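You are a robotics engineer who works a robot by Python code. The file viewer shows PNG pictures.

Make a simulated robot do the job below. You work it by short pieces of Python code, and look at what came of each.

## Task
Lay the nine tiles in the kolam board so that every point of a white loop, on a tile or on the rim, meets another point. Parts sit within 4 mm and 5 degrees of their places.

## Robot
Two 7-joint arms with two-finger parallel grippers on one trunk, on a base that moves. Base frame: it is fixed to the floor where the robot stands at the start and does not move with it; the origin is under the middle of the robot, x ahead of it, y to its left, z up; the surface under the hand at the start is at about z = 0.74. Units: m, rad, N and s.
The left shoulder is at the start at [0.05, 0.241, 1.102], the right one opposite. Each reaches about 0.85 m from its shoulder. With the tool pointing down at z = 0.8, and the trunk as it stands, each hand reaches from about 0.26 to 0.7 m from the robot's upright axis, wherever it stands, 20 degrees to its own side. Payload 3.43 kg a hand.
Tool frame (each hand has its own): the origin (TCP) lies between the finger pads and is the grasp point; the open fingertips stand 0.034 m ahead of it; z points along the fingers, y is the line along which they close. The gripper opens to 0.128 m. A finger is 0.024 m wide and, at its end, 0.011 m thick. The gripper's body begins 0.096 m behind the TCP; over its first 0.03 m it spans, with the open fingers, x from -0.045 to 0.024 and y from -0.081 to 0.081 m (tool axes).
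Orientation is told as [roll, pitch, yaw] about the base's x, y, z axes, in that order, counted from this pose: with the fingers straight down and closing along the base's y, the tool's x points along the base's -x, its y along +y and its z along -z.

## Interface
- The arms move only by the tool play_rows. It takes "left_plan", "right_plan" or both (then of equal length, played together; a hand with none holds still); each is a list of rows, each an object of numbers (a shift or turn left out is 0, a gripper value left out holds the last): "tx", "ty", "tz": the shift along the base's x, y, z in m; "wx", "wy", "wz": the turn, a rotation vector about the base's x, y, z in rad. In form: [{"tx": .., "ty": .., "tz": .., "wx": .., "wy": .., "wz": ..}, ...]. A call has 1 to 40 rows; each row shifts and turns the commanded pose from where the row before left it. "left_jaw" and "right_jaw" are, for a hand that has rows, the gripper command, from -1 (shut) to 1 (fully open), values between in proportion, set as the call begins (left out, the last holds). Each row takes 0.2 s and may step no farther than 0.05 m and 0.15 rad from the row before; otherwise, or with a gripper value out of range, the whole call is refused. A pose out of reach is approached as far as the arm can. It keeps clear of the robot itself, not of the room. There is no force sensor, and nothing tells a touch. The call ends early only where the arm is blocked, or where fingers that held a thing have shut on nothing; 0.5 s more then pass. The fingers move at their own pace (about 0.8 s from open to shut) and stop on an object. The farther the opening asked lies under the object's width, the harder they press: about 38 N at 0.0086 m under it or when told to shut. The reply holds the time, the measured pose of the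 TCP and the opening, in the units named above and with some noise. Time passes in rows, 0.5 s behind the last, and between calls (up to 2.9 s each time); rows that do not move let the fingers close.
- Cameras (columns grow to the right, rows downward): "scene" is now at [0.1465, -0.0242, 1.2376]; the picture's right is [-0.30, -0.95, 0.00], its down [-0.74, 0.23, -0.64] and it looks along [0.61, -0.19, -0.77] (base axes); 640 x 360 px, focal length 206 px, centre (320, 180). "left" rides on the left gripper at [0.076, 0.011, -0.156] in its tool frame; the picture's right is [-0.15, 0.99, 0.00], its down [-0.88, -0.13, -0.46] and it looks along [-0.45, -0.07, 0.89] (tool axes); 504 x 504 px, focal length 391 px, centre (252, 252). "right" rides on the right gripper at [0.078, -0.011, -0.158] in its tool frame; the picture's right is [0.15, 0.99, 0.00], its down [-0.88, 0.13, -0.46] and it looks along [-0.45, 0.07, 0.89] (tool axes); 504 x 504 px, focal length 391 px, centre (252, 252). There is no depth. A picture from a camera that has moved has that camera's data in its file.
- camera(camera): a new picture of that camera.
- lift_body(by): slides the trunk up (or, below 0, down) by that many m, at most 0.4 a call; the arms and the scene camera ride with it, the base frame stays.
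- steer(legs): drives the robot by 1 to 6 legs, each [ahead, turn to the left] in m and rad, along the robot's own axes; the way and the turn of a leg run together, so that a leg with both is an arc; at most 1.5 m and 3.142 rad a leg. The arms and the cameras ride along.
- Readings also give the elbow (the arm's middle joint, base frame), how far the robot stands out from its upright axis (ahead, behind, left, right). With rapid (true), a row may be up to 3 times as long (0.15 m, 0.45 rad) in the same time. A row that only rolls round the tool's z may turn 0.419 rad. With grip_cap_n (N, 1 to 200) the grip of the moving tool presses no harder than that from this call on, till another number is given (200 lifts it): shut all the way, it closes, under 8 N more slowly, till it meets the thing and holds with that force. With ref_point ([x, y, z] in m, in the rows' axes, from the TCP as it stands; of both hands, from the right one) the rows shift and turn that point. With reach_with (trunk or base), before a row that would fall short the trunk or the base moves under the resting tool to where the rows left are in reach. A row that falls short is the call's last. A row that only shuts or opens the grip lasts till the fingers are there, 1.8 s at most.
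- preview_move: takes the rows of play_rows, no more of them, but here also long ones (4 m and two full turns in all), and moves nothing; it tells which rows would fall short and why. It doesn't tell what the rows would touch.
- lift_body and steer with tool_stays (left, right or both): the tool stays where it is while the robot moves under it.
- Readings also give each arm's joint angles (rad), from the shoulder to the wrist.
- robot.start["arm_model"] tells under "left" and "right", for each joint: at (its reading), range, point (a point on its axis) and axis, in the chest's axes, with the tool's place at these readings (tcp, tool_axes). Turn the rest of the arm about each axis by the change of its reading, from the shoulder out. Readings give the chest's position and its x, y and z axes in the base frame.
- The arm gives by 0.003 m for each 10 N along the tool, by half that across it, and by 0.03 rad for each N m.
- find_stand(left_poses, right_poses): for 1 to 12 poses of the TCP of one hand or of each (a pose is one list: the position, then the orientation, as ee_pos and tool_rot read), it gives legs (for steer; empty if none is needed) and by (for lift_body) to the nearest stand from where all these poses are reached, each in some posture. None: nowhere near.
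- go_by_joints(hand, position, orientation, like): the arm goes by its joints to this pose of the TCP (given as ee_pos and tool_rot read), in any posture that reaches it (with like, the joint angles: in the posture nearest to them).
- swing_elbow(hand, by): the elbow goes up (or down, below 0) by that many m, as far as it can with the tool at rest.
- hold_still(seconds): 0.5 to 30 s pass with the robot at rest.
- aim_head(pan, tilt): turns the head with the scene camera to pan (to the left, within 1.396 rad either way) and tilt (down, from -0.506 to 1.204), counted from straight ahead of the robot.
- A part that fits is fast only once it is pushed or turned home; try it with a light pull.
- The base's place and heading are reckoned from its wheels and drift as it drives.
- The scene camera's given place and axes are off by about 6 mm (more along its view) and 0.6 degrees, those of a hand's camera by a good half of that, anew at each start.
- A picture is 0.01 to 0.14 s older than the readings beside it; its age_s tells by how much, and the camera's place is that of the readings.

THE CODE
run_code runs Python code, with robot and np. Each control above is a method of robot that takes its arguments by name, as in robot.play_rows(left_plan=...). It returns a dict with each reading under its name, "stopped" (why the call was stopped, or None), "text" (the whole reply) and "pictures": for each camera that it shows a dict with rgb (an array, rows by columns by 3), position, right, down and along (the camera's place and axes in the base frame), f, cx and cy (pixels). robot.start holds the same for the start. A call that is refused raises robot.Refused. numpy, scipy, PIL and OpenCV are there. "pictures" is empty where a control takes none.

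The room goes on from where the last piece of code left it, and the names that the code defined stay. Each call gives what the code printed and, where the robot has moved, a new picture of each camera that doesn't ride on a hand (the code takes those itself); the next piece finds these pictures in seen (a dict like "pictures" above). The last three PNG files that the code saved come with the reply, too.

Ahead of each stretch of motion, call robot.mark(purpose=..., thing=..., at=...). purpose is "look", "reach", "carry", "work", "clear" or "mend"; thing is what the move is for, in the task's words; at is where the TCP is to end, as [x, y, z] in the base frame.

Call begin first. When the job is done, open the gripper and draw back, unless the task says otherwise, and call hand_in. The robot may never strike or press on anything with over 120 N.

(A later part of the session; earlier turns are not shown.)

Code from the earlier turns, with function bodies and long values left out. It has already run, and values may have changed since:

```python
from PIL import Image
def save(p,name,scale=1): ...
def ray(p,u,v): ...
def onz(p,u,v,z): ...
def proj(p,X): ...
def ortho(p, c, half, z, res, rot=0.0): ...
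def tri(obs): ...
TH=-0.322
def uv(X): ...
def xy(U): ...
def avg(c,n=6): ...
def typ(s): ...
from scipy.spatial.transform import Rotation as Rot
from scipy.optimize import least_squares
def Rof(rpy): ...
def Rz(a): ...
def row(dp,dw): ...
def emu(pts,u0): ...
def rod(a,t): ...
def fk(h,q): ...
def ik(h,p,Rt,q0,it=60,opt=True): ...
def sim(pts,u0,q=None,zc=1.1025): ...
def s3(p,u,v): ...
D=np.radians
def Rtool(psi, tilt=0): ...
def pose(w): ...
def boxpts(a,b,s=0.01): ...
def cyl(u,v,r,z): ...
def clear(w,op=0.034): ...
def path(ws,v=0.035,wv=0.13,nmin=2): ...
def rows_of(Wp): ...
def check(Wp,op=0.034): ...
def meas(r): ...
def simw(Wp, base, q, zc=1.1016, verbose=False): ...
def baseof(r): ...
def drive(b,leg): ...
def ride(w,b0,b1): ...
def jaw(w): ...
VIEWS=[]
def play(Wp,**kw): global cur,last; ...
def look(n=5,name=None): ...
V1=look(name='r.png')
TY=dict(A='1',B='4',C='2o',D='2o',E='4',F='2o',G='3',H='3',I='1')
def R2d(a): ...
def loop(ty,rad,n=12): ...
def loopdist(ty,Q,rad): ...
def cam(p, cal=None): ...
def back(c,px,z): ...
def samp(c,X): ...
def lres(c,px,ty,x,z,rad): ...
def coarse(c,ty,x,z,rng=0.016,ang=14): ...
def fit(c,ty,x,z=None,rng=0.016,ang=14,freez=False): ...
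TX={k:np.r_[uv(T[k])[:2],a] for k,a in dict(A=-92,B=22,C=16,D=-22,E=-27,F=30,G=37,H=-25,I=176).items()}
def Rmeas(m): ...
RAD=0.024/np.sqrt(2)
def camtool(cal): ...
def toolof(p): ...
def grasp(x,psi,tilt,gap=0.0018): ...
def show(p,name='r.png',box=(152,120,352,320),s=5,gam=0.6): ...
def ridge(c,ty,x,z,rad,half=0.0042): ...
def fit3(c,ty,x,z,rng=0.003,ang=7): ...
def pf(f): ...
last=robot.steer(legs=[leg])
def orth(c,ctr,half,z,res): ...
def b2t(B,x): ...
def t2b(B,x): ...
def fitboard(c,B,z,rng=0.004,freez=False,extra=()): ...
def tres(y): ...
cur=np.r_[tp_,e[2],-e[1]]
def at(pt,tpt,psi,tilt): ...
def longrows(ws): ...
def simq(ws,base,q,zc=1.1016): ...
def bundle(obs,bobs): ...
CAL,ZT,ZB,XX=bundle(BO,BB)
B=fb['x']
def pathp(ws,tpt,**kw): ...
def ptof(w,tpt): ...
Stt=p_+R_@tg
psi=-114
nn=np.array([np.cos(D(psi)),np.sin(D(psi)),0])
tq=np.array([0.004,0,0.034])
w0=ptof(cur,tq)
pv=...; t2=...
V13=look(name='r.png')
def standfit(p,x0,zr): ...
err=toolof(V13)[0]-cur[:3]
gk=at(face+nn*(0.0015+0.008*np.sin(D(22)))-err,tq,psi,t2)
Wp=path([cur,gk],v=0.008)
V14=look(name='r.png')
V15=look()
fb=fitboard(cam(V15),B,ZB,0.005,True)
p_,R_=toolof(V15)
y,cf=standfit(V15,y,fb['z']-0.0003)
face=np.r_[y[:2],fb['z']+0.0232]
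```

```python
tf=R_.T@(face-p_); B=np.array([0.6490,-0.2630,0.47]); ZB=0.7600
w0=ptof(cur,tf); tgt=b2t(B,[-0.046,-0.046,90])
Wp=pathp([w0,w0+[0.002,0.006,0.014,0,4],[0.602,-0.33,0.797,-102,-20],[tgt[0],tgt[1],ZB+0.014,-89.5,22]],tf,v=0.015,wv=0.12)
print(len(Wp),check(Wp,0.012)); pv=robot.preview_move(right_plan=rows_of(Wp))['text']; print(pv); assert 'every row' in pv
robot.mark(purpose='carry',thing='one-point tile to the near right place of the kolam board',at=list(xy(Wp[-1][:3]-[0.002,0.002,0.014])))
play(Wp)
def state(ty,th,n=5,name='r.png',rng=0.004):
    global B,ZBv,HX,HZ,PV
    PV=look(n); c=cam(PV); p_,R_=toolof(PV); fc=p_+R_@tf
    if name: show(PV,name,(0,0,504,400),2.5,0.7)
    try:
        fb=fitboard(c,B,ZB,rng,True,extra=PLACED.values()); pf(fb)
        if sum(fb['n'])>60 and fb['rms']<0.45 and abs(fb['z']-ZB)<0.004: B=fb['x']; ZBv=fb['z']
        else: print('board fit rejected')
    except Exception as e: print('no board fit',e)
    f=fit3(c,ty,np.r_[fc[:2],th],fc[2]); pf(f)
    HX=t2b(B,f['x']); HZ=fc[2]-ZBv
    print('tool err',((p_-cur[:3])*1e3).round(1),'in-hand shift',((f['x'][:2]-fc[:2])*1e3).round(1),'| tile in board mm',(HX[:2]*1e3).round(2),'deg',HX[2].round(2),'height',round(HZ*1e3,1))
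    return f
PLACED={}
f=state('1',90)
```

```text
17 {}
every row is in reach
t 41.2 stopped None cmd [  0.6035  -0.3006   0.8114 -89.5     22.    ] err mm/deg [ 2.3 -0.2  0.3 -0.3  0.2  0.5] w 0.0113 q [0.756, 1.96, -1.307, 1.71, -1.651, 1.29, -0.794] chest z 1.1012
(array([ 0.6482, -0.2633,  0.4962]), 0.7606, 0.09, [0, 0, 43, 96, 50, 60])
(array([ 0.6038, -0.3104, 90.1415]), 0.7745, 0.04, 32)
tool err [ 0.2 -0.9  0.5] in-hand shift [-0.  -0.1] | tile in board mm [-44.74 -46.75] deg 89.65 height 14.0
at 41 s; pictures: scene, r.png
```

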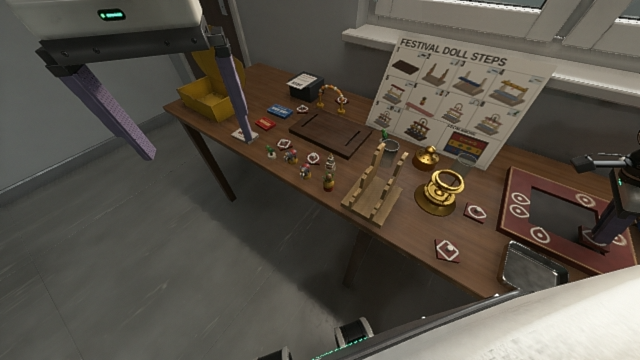

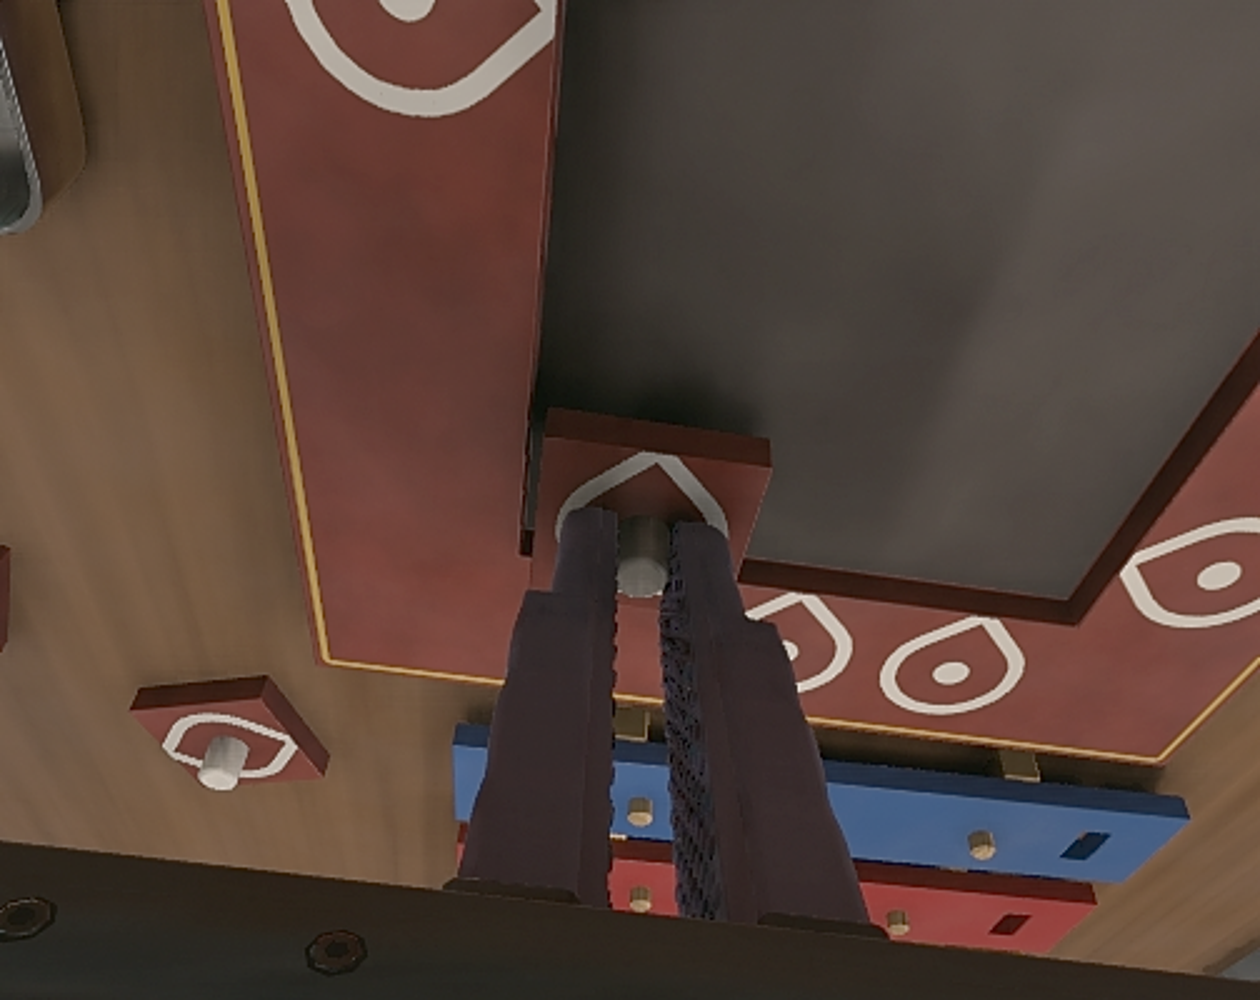

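```python
def moves(pts,v=0.005):
    # pts: (x mm, y mm, deg, height mm) of the held tile in the board's frame
    w0=ptof(cur,tf); ws=[w0]
    for x,y,a,h in pts:
        d=R2d(D(B[2]))@(np.array([x,y])*1e-3-HX[:2]); da=(a-HX[2]+180)%360-180
        assert np.linalg.norm(d)<0.03 and abs(da)<8
        ws.append(w0+[d[0],d[1],h*1e-3-HZ,da,0])
    play(pathp(ws,tf,v=v))
moves([(-47.3,-47.3,90,7),(-48.6,-48.6,90,-0.3)],v=0.004)
f=state('1',90)
```

```text
t 42.3 stopped None cmd [  0.5996  -0.3025   0.7971 -89.1453  22.    ] err mm/deg [ 2.6 -0.3  0.1 -0.1  0.3  0.1] w 0.0113 q [0.742, 1.944, -1.337, 1.709, -1.662, 1.253, -0.784] chest z 1.1012
(array([ 0.6487, -0.2636,  0.408 ]), 0.7598, 0.09, [0, 0, 46, 95, 44, 48])
(array([ 0.6011, -0.3125, 90.6185]), 0.7595, 0.05, 32)
tool err [ 1.4 -1.1 -0.2] in-hand shift [ 0.1 -0.1] | tile in board mm [-48.02 -48.61] deg 90.21 height -0.3
at 42 s; pictures: scene, r.png
```

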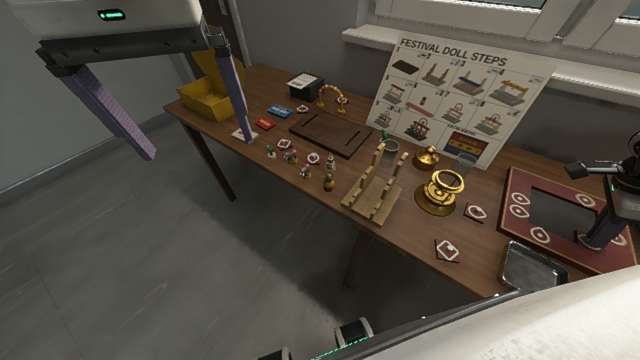

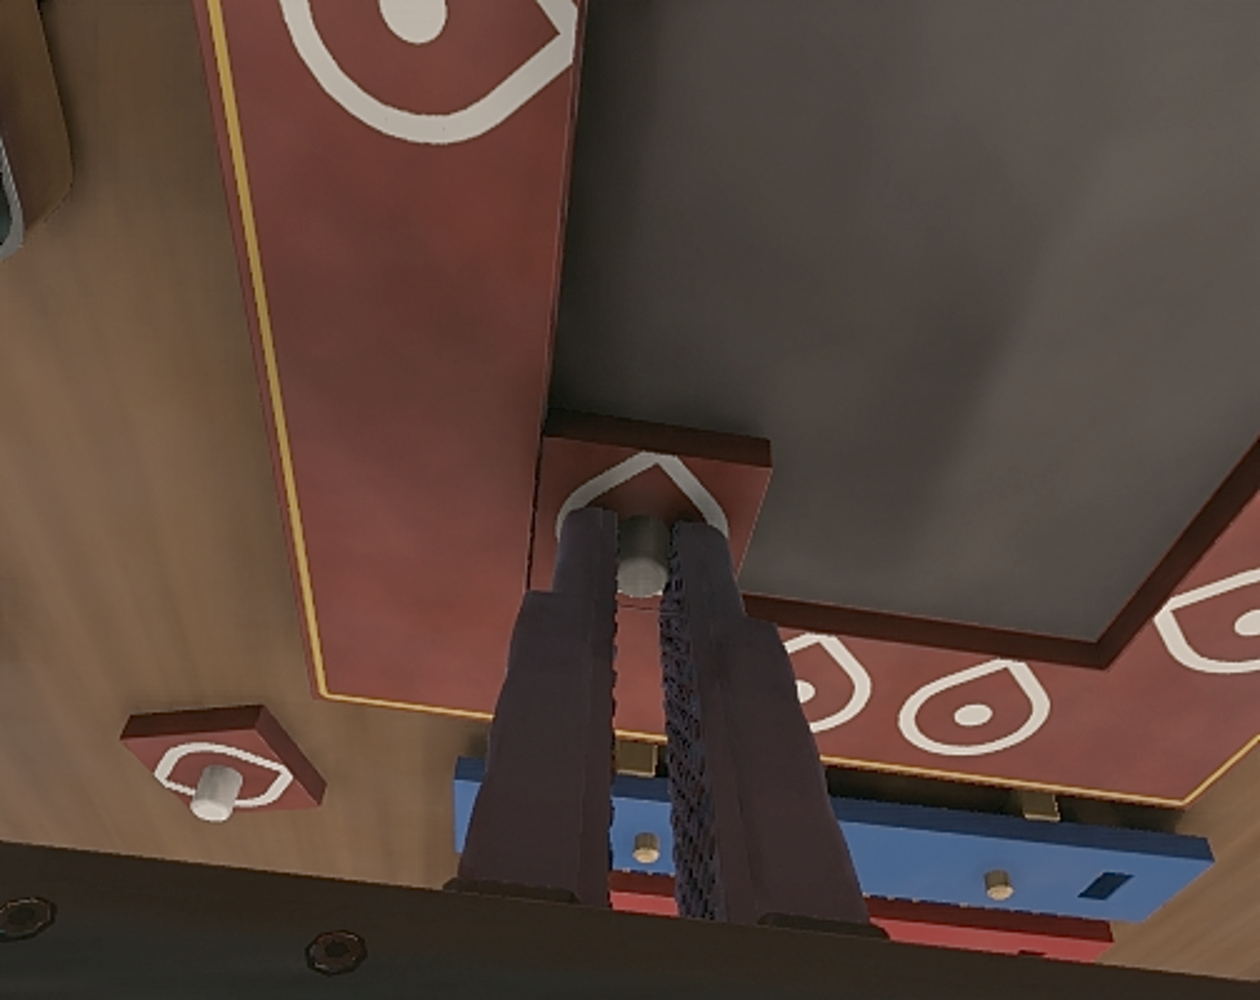

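```python
OP=0.028
def go(Wp,op=OP,lim=0.015,**kw):
    ck={k:float(v) for k,v in check(Wp,op).items()}; pv=robot.preview_move(right_plan=rows_of(Wp))['text']; print(len(Wp)-1,'rows',ck,pv)
    assert 'every row' in pv and min(list(ck.values())+[1])>=lim
    play(Wp,**kw)
def steer(leg,lim=0.025):
    global last,cur,bNow
    ck={k:float(v) for k,v in check([ride(cur,bNow,drive(bNow,np.array(leg)*s)) for s in np.linspace(0,1,30)],0.04).items()}; print('ride',ck)
    assert min(list(ck.values())+[1])>=lim
    b0=baseof(last); last=robot.steer(legs=[[float(leg[0]),float(leg[1])]]); bNow=baseof(last); cur=ride(cur,b0,bNow)
    print('t',last['t'],'stopped',last['stopped'],'base',bNow.round(3),'cur',cur.round(4),'meas',meas(last).round(4),'w',last['right_grip_width'])
    if last['stopped']: print(last['text']); raise RuntimeError('stopped')
def survey(p,rng=0.005):
    global B
    c=cam(p); fb=fitboard(c,B,ZB,rng,True); pf(fb)
    if sum(fb['n'])>100: B=fb['x']
    for k,(ty,x) in list(PLACED.items()):
        f=fit3(c,ty,b2t(fb['x'],x),fb['z'])
        if f:
            h=t2b(fb['x'],f['x']); print(k,(h[:2]*1e3).round(2),h[2].round(2),f['n'],round(f['rms'],2))
            if f['n']>45 and sum(fb['n'])>100: PLACED[k]=(ty,h)
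bNow=baseof(last)
PLACED['I']=('1',HX.copy())
up=[0.62,-0.22,0.915,-90,0]
robot.mark(purpose='clear',thing='one-point tile',at=list(xy(up[:3])))
play([cur,cur],right_jaw=jaw(OP))
go(path([cur,cur+[0,0.003,0.025,0,-1],up]))
p=look(name='r.png'); survey(p)
robot.mark(purpose='reach',thing='three-point tile by the blue packet',at=list(xy([*TX['G'][:2],0.786])))
steer([0.28,0.56])
p=look(name='r2.png')
```

```text
t 43.2 stopped None cmd [  0.5996  -0.3025   0.7971 -89.1453  22.    ] err mm/deg [ 2.3 -0.4 -0.4 -0.1  0.3  0.1] w 0.0283 q [0.742, 1.944, -1.337, 1.71, -1.663, 1.251, -0.782] chest z 1.1012
6 rows {} every row is in reach
t 44.9 stopped None cmd [  0.62   -0.22    0.915 -90.     -0.   ] err mm/deg [ 2.3  0.3 -1.1  0.   0.4  0.2] w 0.0283 q [0.929, 2.014, -1.08, 1.632, -1.323, 1.456, -0.972] chest z 1.1022
(array([ 0.649 , -0.2625,  0.4981]), 0.759, 0.1, [96, 96, 96, 0, 96, 95])
I [-48.1  -48.43] 89.58 31 0.05
ride {'card': 0.034, 'glass': 0.046}
t 47.1 stopped None base [ 0.064  0.24  85.14 ] cur [  0.7246   0.4209   0.915  -58.0529  -0.    ] meas [  0.7278   0.4221   0.9127 -58.0979   0.1719   0.4011] w 0.0283
at 47 s; pictures: scene, r.png, r2.png
```

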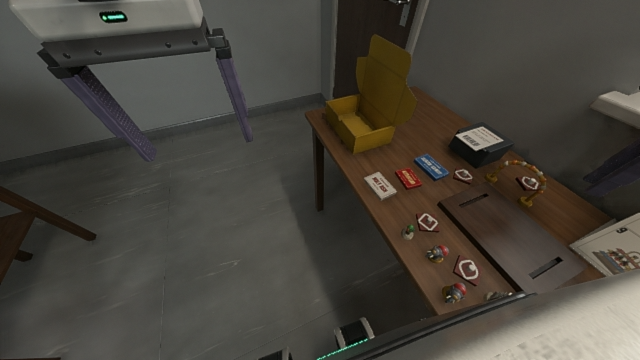

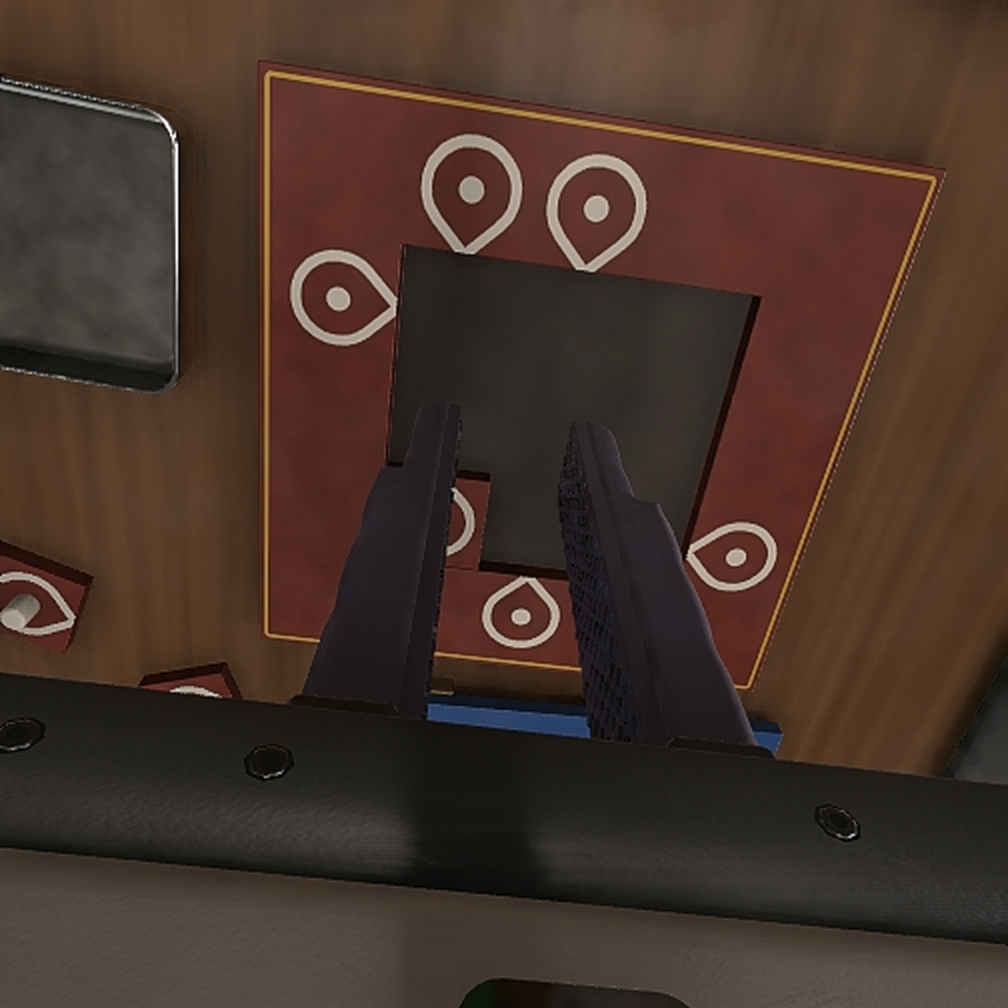

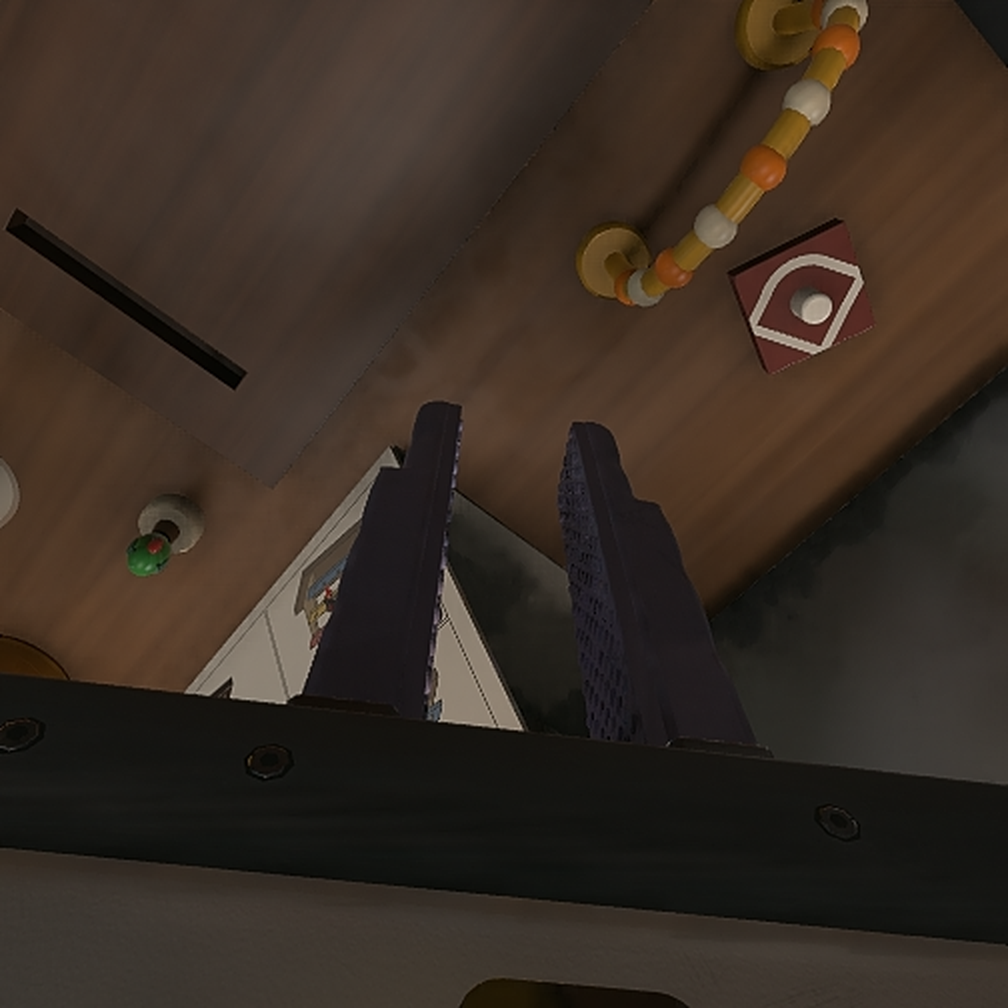

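```python
PEND=np.zeros(3)
def sync(p):
    # take the camera's pose as the present pose; a small lean error is taken out during the next move
    global cur,PEND
    p_,R_=toolof(p); e=Rot.from_matrix(R_@Rtool(cur[3],cur[4]).T).as_rotvec()
    print('sync',((p_-cur[:3])*1e3).round(1),np.degrees(e).round(2))
    cur=np.r_[p_,cur[3]+np.degrees(e[2]),cur[4]]; PEND=-Rz(TH)@np.r_[e[:2],0]*0.7
def play(Wp,**kw):
    global cur,last,PEND
    rs=rows_of(Wp)
    if len(rs)>2:
        for r_ in rs:
            for k,d in zip(['wx','wy','wz'],PEND/len(rs)): r_[k]+=float(d)
        PEND=np.zeros(3)
    last=robot.play_rows(right_plan=rs,**kw)
    cur=np.array(Wp[-1]); m=meas(last)
    print('t',last['t'],'stopped',last['stopped'],'cmd',cur.round(4),'err',np.r_[(m[:3]-cur[:3])*1e3,(m[3]-cur[3]+180)%360-180,m[4]-cur[4],m[5]].round(1),'w',last['right_grip_width'],'q',np.round(last['right_joint angles'],2))
    if last['stopped'] or 'short' in last['text']: print(last['text']); raise RuntimeError('stopped')
    return last
sync(p)
f=fit(cam(p),'3',TX['H'],freez=True); pf(f); d=f['x']-TX['H']; print(d)
for k in 'EFGH': TX[k]=TX[k]+d
g=grasp(TX['G'],-58,0)
go(path([cur,[0.665,0.56,0.895,-58,0],g+[0,0,0.035,0,0]]))
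p=look(name='r.png'); f=fit(cam(p),'3',TX['G'],freez=True,rng=0.008); pf(f); sync(p)
```

```text
sync [ 1.3  0.5 -1.1] [ 0.13 -0.29  0.09]
(array([  0.8127,   0.5114, -22.1995]), 0.7516, 0.08, 96)
[-0.00382522  0.00464833  0.5203737 ]
8 rows {'arch': 0.04, 'box': 0.025} every row is in reach
t 49.3 stopped None cmd [  0.6584   0.6099   0.822  -58.       0.    ] err [ 0.2 -0.9 -1.  -0.1  0.2  0.4] w 0.0283 q [ 0.82  1.35 -0.8   1.41 -1.73  1.58 -0.64]
(array([ 0.6566,  0.6097, 36.8213]), 0.7515, 0.04, 79)
sync [-0.4  0.4 -0.5] [ 0.15 -0.23  0.03]
at 49 s; pictures: scene, r.png
```

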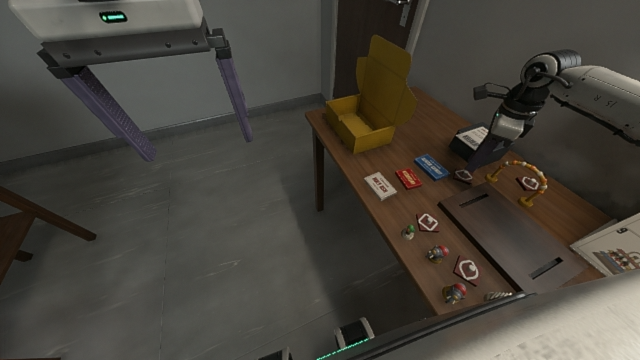

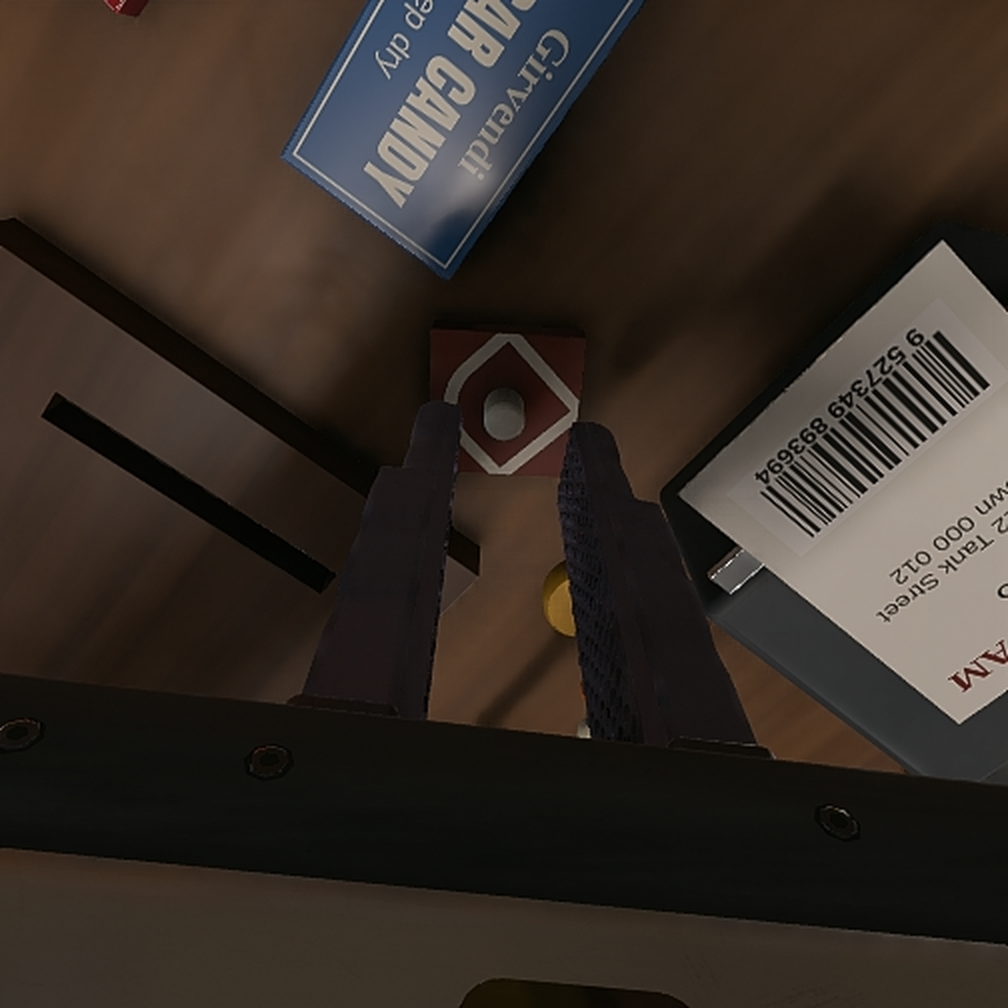

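```python
c=cam(p); c1_=cam(V1); c1_['position']=c1_['position']+np.r_[d[:2],0]
X,e=tri([(c,339,248.5),(c1_,373,239.5)]); p_,R_=toolof(p); print(X,e,R_.T@(X-p_))
X2,e=tri([(c,332,246),(c1_,327,214.5)]); print(X2,e,R_.T@(X2-p_))
assert (R_.T@(X-p_))[1]>0.04
def pick(k,f,gap=0.0012,via=None):
    global tf,ZT,thT
    TX[k]=f['x']; ZT=0.5*(f['z']+0.7513); assert abs(f['z']-0.7513)<0.003
    g=grasp(f['x'],cur[3],cur[4],gap)
    play(path([cur,g] if via is None else [cur,g+via,g],v=0.012))
    p=look(); f=fit(cam(p),TY[k],f['x'],rng=0.004,ang=4,freez=True); pf(f); p_,R_=toolof(p)
    low=min((p_+R_@[s*0.012,0,0.034])[2] for s in(-1,1))
    print('knob base in tool',(R_.T@(np.r_[f['x'][:2],f['z']]-p_)*1e3).round(1),'gap',round((low-f['z'])*1e3,1))
    zz=0.5*(f['z']+ZT); assert low-zz<0.0032
    play([cur,cur],right_jaw=-1)
    p=look(); show(p,'r.png'); f=fit3(cam(p),TY[k],f['x'],zz); pf(f); p_,R_=toolof(p)
    tf=R_.T@(np.r_[f['x'][:2],zz]-p_); thT=f['x'][2]-cur[3]; print('tf',tf*1e3,thT)
    assert 0.009<last['right_grip_width']<0.013
pick('G',f)
```

```text
[0.68682616 0.63749675 0.81745313] [array([-0.3, -0.3]), array([-0.1,  0.2])] [0.00772208 0.03888072 0.00419069]
[0.72101156 0.61952926 0.74323098] [array([0.1, 0.1]), array([ 0.1, -0.1])] [-0.0256435   0.05797164  0.07850538]
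Traceback (most recent call last):
  File "code40", line 5, in <module>
    assert (R_.T@(X-p_))[1]>0.04
           ^^^^^^^^^^^^^^^^^^^^^
AssertionError
at 49 s; pictures: none, as the robot has not moved
```

```python
ct=camtool(CAL)
for px in [(662,503),(700,590),(730,690)]:
    dd=ray(ct,px[0]/2,px[1]/2); print((ct['position']+dd*(0.012-ct['position'][0])/dd[0]).round(4))
def pick(k,f,gap=0.0012,via=None,v=0.012,**kw):
    global tf,ZT,thT
    TX[k]=f['x']; ZT=0.5*(f['z']+0.7513); assert abs(f['z']-0.7513)<0.003
    g=grasp(f['x'],cur[3],cur[4],gap)
    play(path([cur,g] if via is None else [cur,g+via,g],v=v),**kw)
    p=look(); f=fit(cam(p),TY[k],f['x'],rng=0.004,ang=3.5,freez=True); pf(f); p_,R_=toolof(p)
    low=min((p_+R_@[s*0.012,0,0.034])[2] for s in(-1,1))
    print('knob base in tool',(R_.T@(np.r_[f['x'][:2],f['z']]-p_)*1e3).round(1),'gap',round((low-f['z'])*1e3,1),round((low-ZT)*1e3,1))
    zz=0.3*f['z']+0.7*ZT; assert low-zz<0.0032
    play([cur,cur],right_jaw=-1)
    p=look(); show(p,'r.png'); f=fit3(cam(p),TY[k],f['x'],zz); pf(f); p_,R_=toolof(p)
    tf=R_.T@(np.r_[f['x'][:2],zz]-p_); thT=f['x'][2]-cur[3]; print('tf',tf*1e3,thT)
    assert 0.009<last['right_grip_width']<0.013
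pick('G',f,v=0.009,right_jaw=jaw(0.020))
```

```text
[ 0.012   0.0314 -0.0097]
[ 0.012   0.0321 -0.0441]
[ 0.012   0.0303 -0.0715]
t 50.6 stopped None cmd [  0.6566   0.6097   0.7866 -57.968    0.    ] err [ 2.6  0.3 -0.2 -0.1 -0.1  0. ] w 0.0198 q [ 0.76  1.34 -0.82  1.4  -1.73  1.49 -0.65]
(array([ 0.6575,  0.6085, 36.9219]), 0.7507, 0.03, 29)
knob base in tool [-0.9  0.1 35.7] gap 1.6 0.9
t 51.7 stopped None cmd [  0.6566   0.6097   0.7866 -57.968    0.    ] err [ 2.8  0.6 -0.6 -0.1  0.2 -0.3] w 0.0115 q [ 0.76  1.33 -0.82  1.38 -1.73  1.5  -0.65]
(array([ 0.6582,  0.6085, 37.23  ]), 0.7512, 0.04, 15)
tf [-1.20550656  0.10153455 36.26524061] 95.19790496783827
at 52 s; pictures: scene, r.png
```

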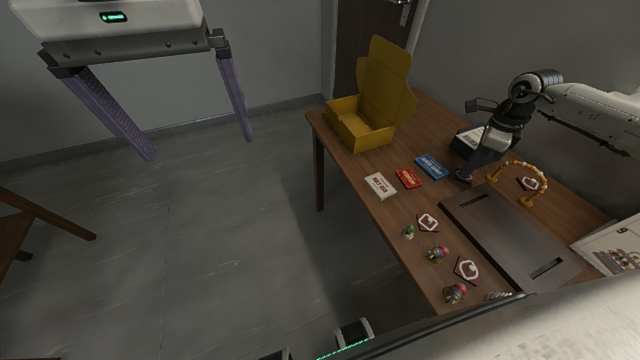

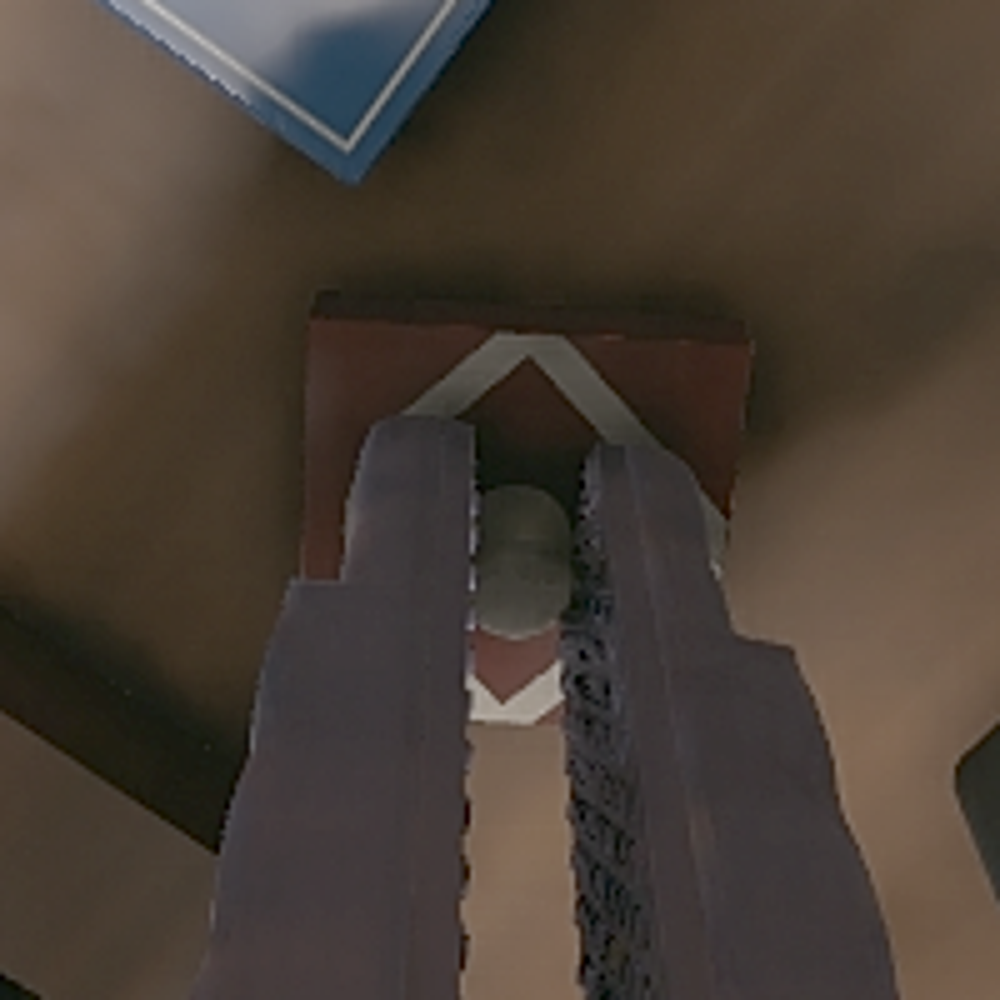

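```python
thT=94.9
robot.mark(purpose='carry',thing='three-point tile to the middle right place of the kolam board',at=list(xy([*b2t(B,[0,-0.048,0])[:2],0.796])))
go(path([cur,cur+[-0.002,-0.002,0.04,0,0],[0.655,0.55,0.895,-58,0],[0.68,0.41,0.925,-61,0]],v=0.03),op=0.012)
pa=look(2)
steer([-0.28,-0.56])
p=look(name='r.png'); survey(p,0.012); sync(p)
Image.fromarray(np.hstack([q_['rgb'][150:290,190:330] for q_ in (VIEWS[-3],pa,p)])).resize((1680,560),Image.BICUBIC).save('c1.png')
```

```text
11 rows {'box': 0.034} every row is in reach
t 54.3 stopped None cmd [  0.68    0.41    0.925 -61.      0.   ] err [ 1.7 -0.6 -0.6  0.3 -0.2 -0.2] w 0.0115 q [ 0.94  2.13 -1.08  1.83 -1.27  1.43 -0.83]
ride {'glass': 0.056}
t 56.9 stopped None base [-0.032 -0.021 53.576] cur [  0.5818  -0.199    0.925  -92.5821   0.    ] meas [  0.5814  -0.1979   0.9257 -92.8765   0.0573  -0.1146] w 0.0115
(array([ 0.6515, -0.259 ,  0.8862]), 0.7595, 0.11, [96, 96, 63, 84, 0, 96])
I [-48.13 -48.49] 42.47 32 0.08
sync [-1.6  1.4  0.3] [ 0.15  0.18 -0.23]
at 57 s; pictures: scene, r.png, c1.png
```

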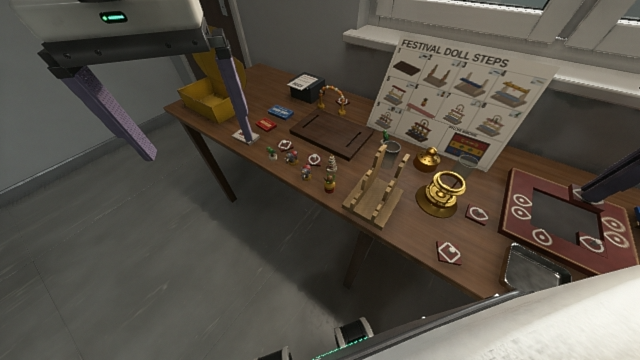

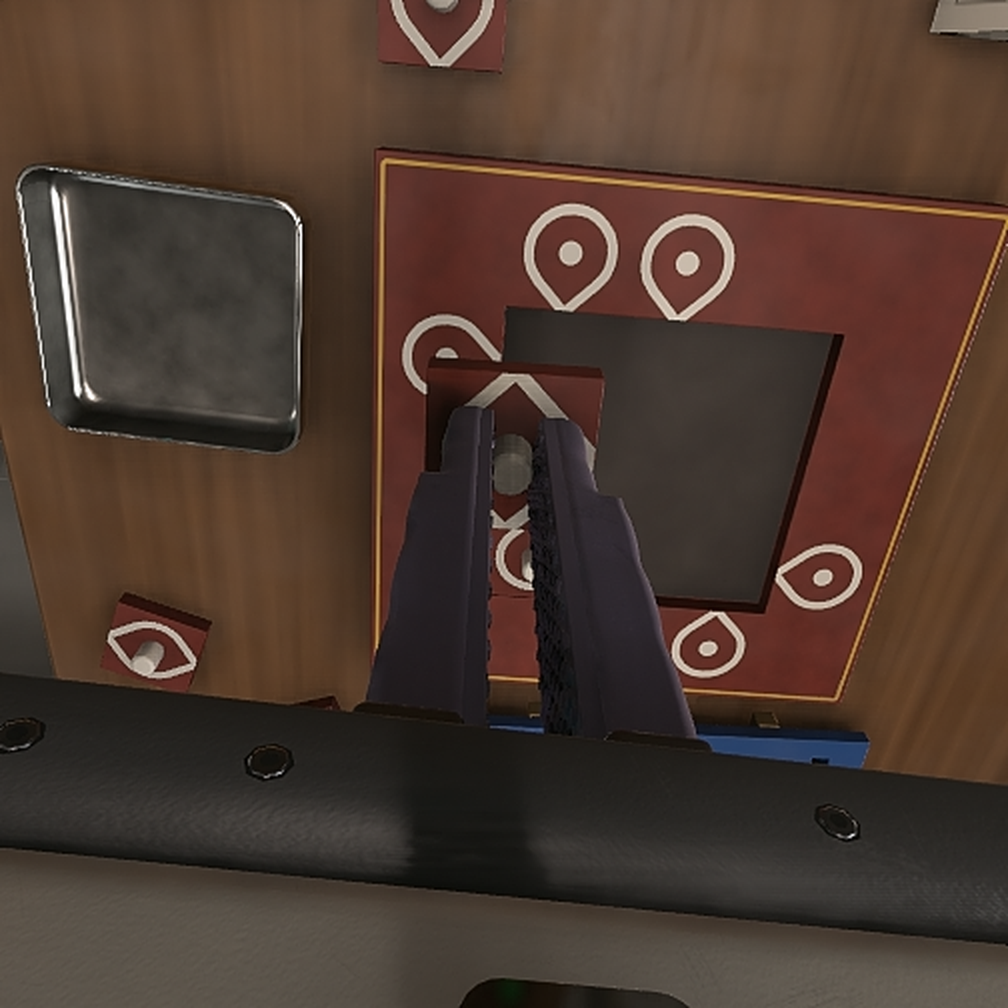

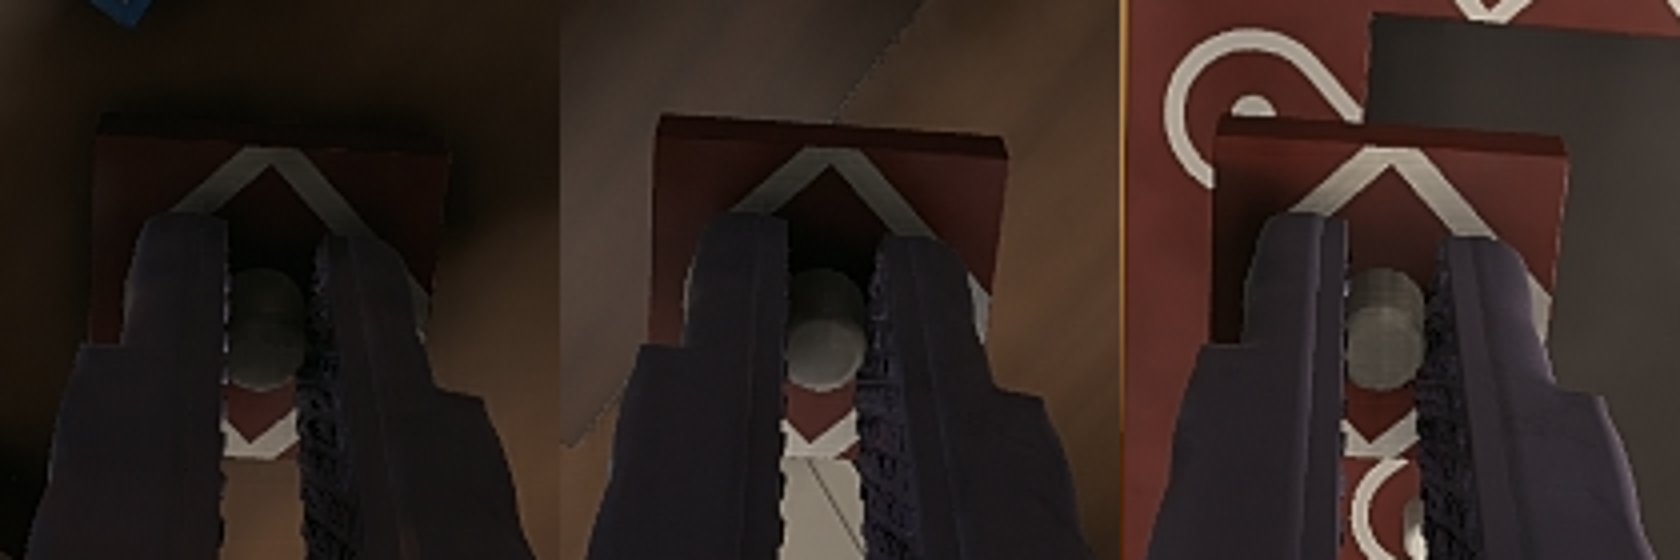

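```python
def edges(c,x,z,which=None):
    out=[]
    for k in range(4):
        a=D(x[2])+k*np.pi/2; n=np.array([np.cos(a),np.sin(a)]); t=np.array([-n[1],n[0]])
        ls=np.r_[np.linspace(-.0215,-.005,12),np.linspace(.005,.0215,12)]; s=np.linspace(-.0016,.0016,33)
        XY=x[:2]+ls[:,None,None]*t+(0.0235+s)[None,:,None]*n
        col=samp(c,np.concatenate([XY,np.full(XY.shape[:2]+(1,),z)],-1)); pts=[]
        for i,l in enumerate(ls):
            if col[i,:4,0].sum()<1.5*col[i,:4,1].sum(): continue
            g=np.linalg.norm(np.gradient(col[i],axis=0),axis=1); g=np.convolve(g,np.ones(5)/5,'same'); j=g.argmax()
            if g[j]<0.7 or j<4 or j>28: continue
            w=np.maximum(g-0.6*g[j],0)*(abs(np.arange(33)-j)<6); pts.append((l,(w*s).sum()/w.sum()))
        pts=np.array(pts)
        if len(pts)>=10 and np.ptp(pts[:,0])>0.02:
            r_=least_squares(lambda y:(pts[:,1]-y[0]+y[1]*pts[:,0])*1e3,[0,0],loss='soft_l1',f_scale=0.1,x_scale=[1e-3,0.05])
            out.append((k,len(pts),round(float(r_.x[0]*1e3),2),round(float(np.degrees(r_.x[1])),2),round(float(np.std(r_.fun)),2)))
    return out
def state(ty,th,n=5,name='r.png',rng=0.004):
    global B,ZBv,HX,HZ,PV
    PV=look(n); c=cam(PV); p_,R_=toolof(PV); fc=p_+R_@tf
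    if name: show(PV,name,(0,0,504,400),2.5,0.7)
    try:
        fb=fitboard(c,B,ZB,rng,True,extra=PLACED.values()); pf(fb)
        if sum(fb['n'])>60 and fb['rms']<0.45 and abs(fb['z']-ZB)<0.004: B=fb['x']; ZBv=fb['z']
        else: print('board fit rejected')
    except Exception as e: print('no board fit',e)
    psi=cur[3]+np.degrees(Rot.from_matrix(R_@Rtool(cur[3],cur[4]).T).as_rotvec()[2])
    f=fit3(c,ty,np.r_[fc[:2],psi+thT],fc[2],rng=0.0012,ang=3.5); pf(f)
    x=np.r_[fc[:2],psi+thT] if f is None else f['x'].copy()
    if abs(x[2]-psi-thT)>2.5: print('loop angle differs'); x[2]=psi+thT
    es=edges(c,x,fc[2]); print('expected angle',round(psi+thT,2),'edges',es)
    good=[e for e in es if e[4]<0.15 and e[1]>=16]
    if good: x[2]+=np.average([e[3] for e in good],weights=[e[1]**3 for e in good])
    HX=t2b(B,x); HZ=fc[2]-ZBv
    print('tool err',((p_-cur[:3])*1e3).round(1),'in-hand shift',((x[:2]-fc[:2])*1e3).round(1),'| tile in board mm',(HX[:2]*1e3).round(2),'deg',HX[2].round(2),'height',round(HZ*1e3,1))
def hover(x,y,th,h=14,tilt=None):
    t=b2t(B,[x*1e-3,y*1e-3,th]); return at([t[0],t[1],ZB+h*1e-3],tf,t[2]-thT,cur[4] if tilt is None else tilt)
hv=hover(1.5,-46.5,0); print(hv)
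go(path([cur,hv+[-0.006,0.012,0.035,0,0],hv],v=0.028),op=0.012)
state('3',0)
```

```text
[  0.6536782   -0.30421458   0.81026524 -94.01383573   0.        ]
8 rows {} every row is in reach
t 58.9 stopped None cmd [  0.6537  -0.3042   0.8103 -94.0138   0.    ] err [ 0.3  0.3 -1.1  0.2  0.1 -0.1] w 0.0115 q [ 0.94  1.95 -1.47  1.34 -1.22  1.16 -1.24]
(array([ 0.6527, -0.2592,  0.8567]), 0.7597, 0.1, [0, 0, 55, 40, 14, 96, 96])
(array([ 0.6548, -0.3056,  1.4473]), 0.7727, 0.04, 19)
expected angle 1.13 edges [(1, 22, 0.14, -0.54, 0.13), (2, 12, 0.83, 1.67, 0.1)]
tool err [ 1.2 -0.1 -1.3] in-hand shift [-0. -0.] | tile in board mm [  1.47 -46.42] deg 0.05 height 13.0
at 59 s; pictures: scene, r.png
```

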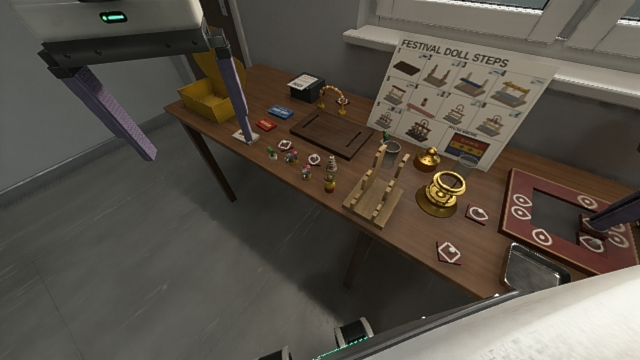

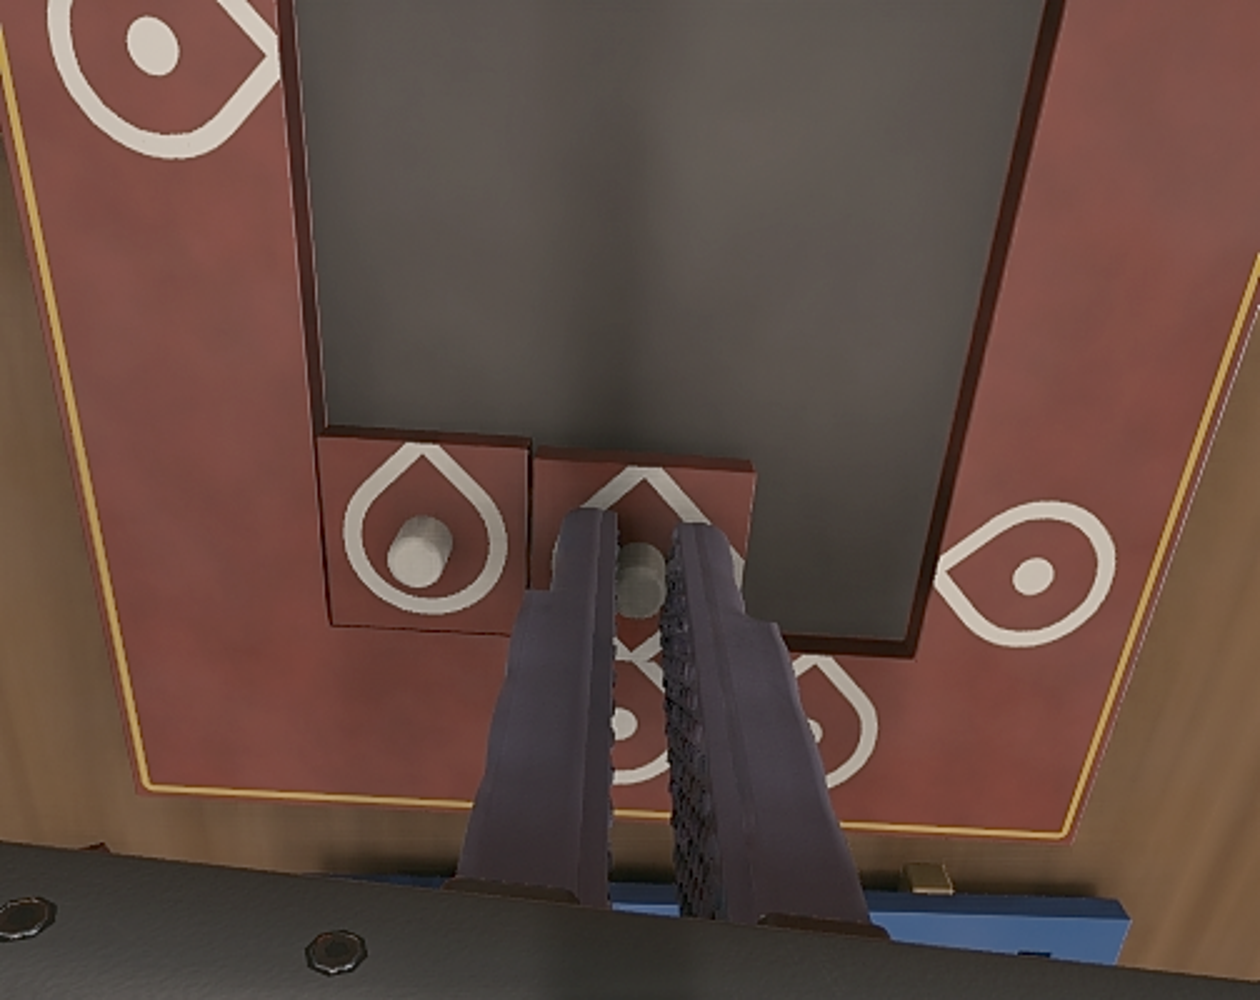

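```python
moves([(0.5,-47.4,0,7),(-1.0,-48.7,0,-0.2)],v=0.004)
state('3',0)
```

```text
t 60.1 stopped None cmd [  0.6512  -0.3065   0.797  -94.0645   0.    ] err [ 0.9  0.1 -0.2  0.2  0.1 -0.1] w 0.0115 q [ 0.94  1.94 -1.51  1.34 -1.21  1.12 -1.24]
(array([ 0.6516, -0.2602,  0.7811]), 0.7612, 0.16, [0, 0, 50, 47, 13, 96, 90])
(array([ 0.6514, -0.3085,  1.345 ]), 0.7615, 0.05, 19)
expected angle 1.05 edges [(1, 22, 0.14, -0.59, 0.12), (2, 14, 0.42, -0.68, 0.13)]
tool err [ 0.3 -0.7  0.8] in-hand shift [-0. -0.] | tile in board mm [ -0.8  -48.31] deg -0.03 height 0.4
at 60 s; pictures: scene, r.png
```

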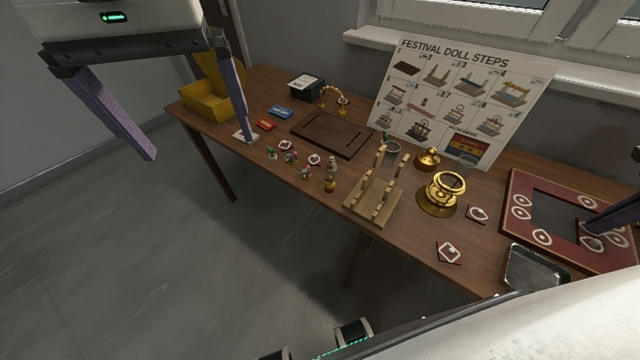

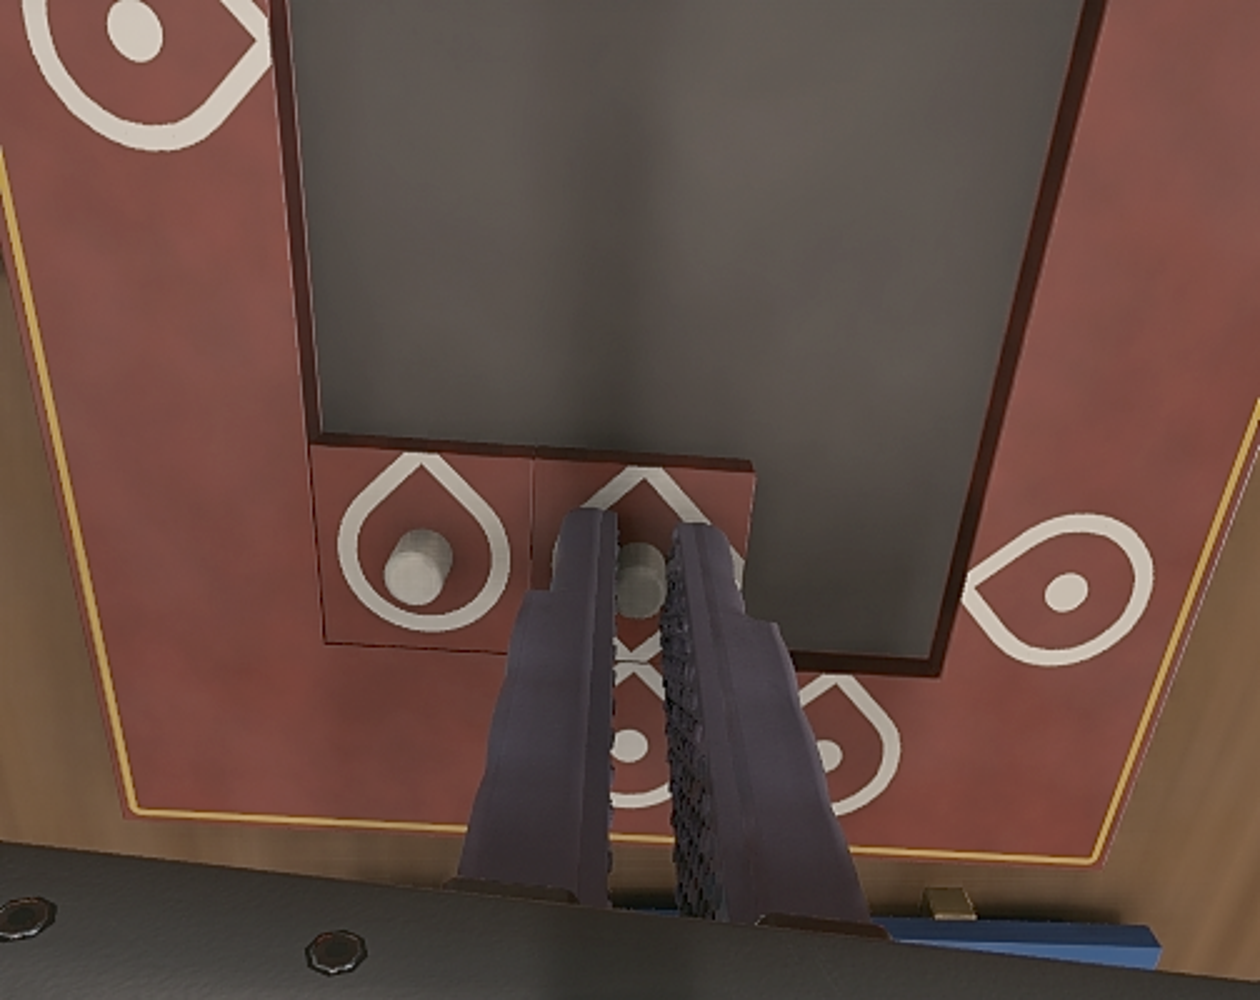

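```python
for psi in (-10,-25):
    for tl in (10,14,18): print(psi,tl,{k:float(v) for k,v in check([grasp(TX['H'],psi,tl)+[-du,0,dz,0,0] for du,dz in((0,0),(0.004,0.04),(0.02,0.09),(0.04,0.12))]).items()})
PLACED['G']=('3',HX.copy()); survey(PV)
up=[0.575,-0.165,0.925,-65,8]
robot.mark(purpose='clear',thing='three-point tile',at=list(xy(up[:3])))
play([cur,cur],right_jaw=jaw(OP))
go(path([cur,cur+[0,0.002,0.025,0,0],up]))
p=look(name='r.png'); survey(p)
robot.mark(purpose='reach',thing='three-point tile behind the arch',at=list(xy([*TX['H'][:2],0.787])))
steer([0.28,0.56])
p=look(name='r2.png'); sync(p)
```

```text
-10 10 {'sill': 0.044, 'arch': 0.022, 'box': 0.05}
-10 14 {'sill': 0.053, 'arch': 0.02, 'box': 0.047}
-10 18 {'arch': 0.015, 'box': 0.043}
-25 10 {'sill': 0.026, 'arch': 0.015, 'box': 0.047}
-25 14 {'sill': 0.035, 'arch': 0.014, 'box': 0.045}
-25 18 {'sill': 0.044, 'arch': 0.009, 'box': 0.042}
(array([ 0.6518, -0.2604,  0.805 ]), 0.7609, 0.09, [0, 0, 50, 47, 13, 96])
I [-48.47 -48.5 ] 89.94 90 0.04
G [ -0.92 -48.37] 0.8 19 0.06
t 60.9 stopped None cmd [  0.6512  -0.3065   0.797  -94.0645   0.    ] err [ 1.  -0.  -0.3 -0.2  0.2 -0.1] w 0.0284 q [ 0.93  1.94 -1.51  1.34 -1.21  1.12 -1.23]
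8 rows {} every row is in reach
t 63.0 stopped None cmd [  0.575  -0.165   0.925 -65.      8.   ] err [ 1.4 -1.9 -0.1 -0.2 -0.   0.2] w 0.0284 q [ 0.9   2.03 -0.96  1.95 -1.44  1.52 -1.07]
(array([ 0.6523, -0.2599,  0.8272]), 0.7593, 0.1, [96, 96, 96, 94, 51, 0])
G [ -1.14 -47.92] -0.68 82 0.1
ride {'glass': 0.055}
t 65.2 stopped None base [ 0.062  0.242 85.507] cur [  0.654    0.4407   0.925  -33.0641   8.    ] meas [  0.6579   0.4392   0.9254 -32.8878   8.2506  -0.1719] w 0.0284
sync [ 3.1 -1.   1.1] [-0.28 -0.18  0.36]
at 65 s; pictures: scene, r.png, r2.png
```

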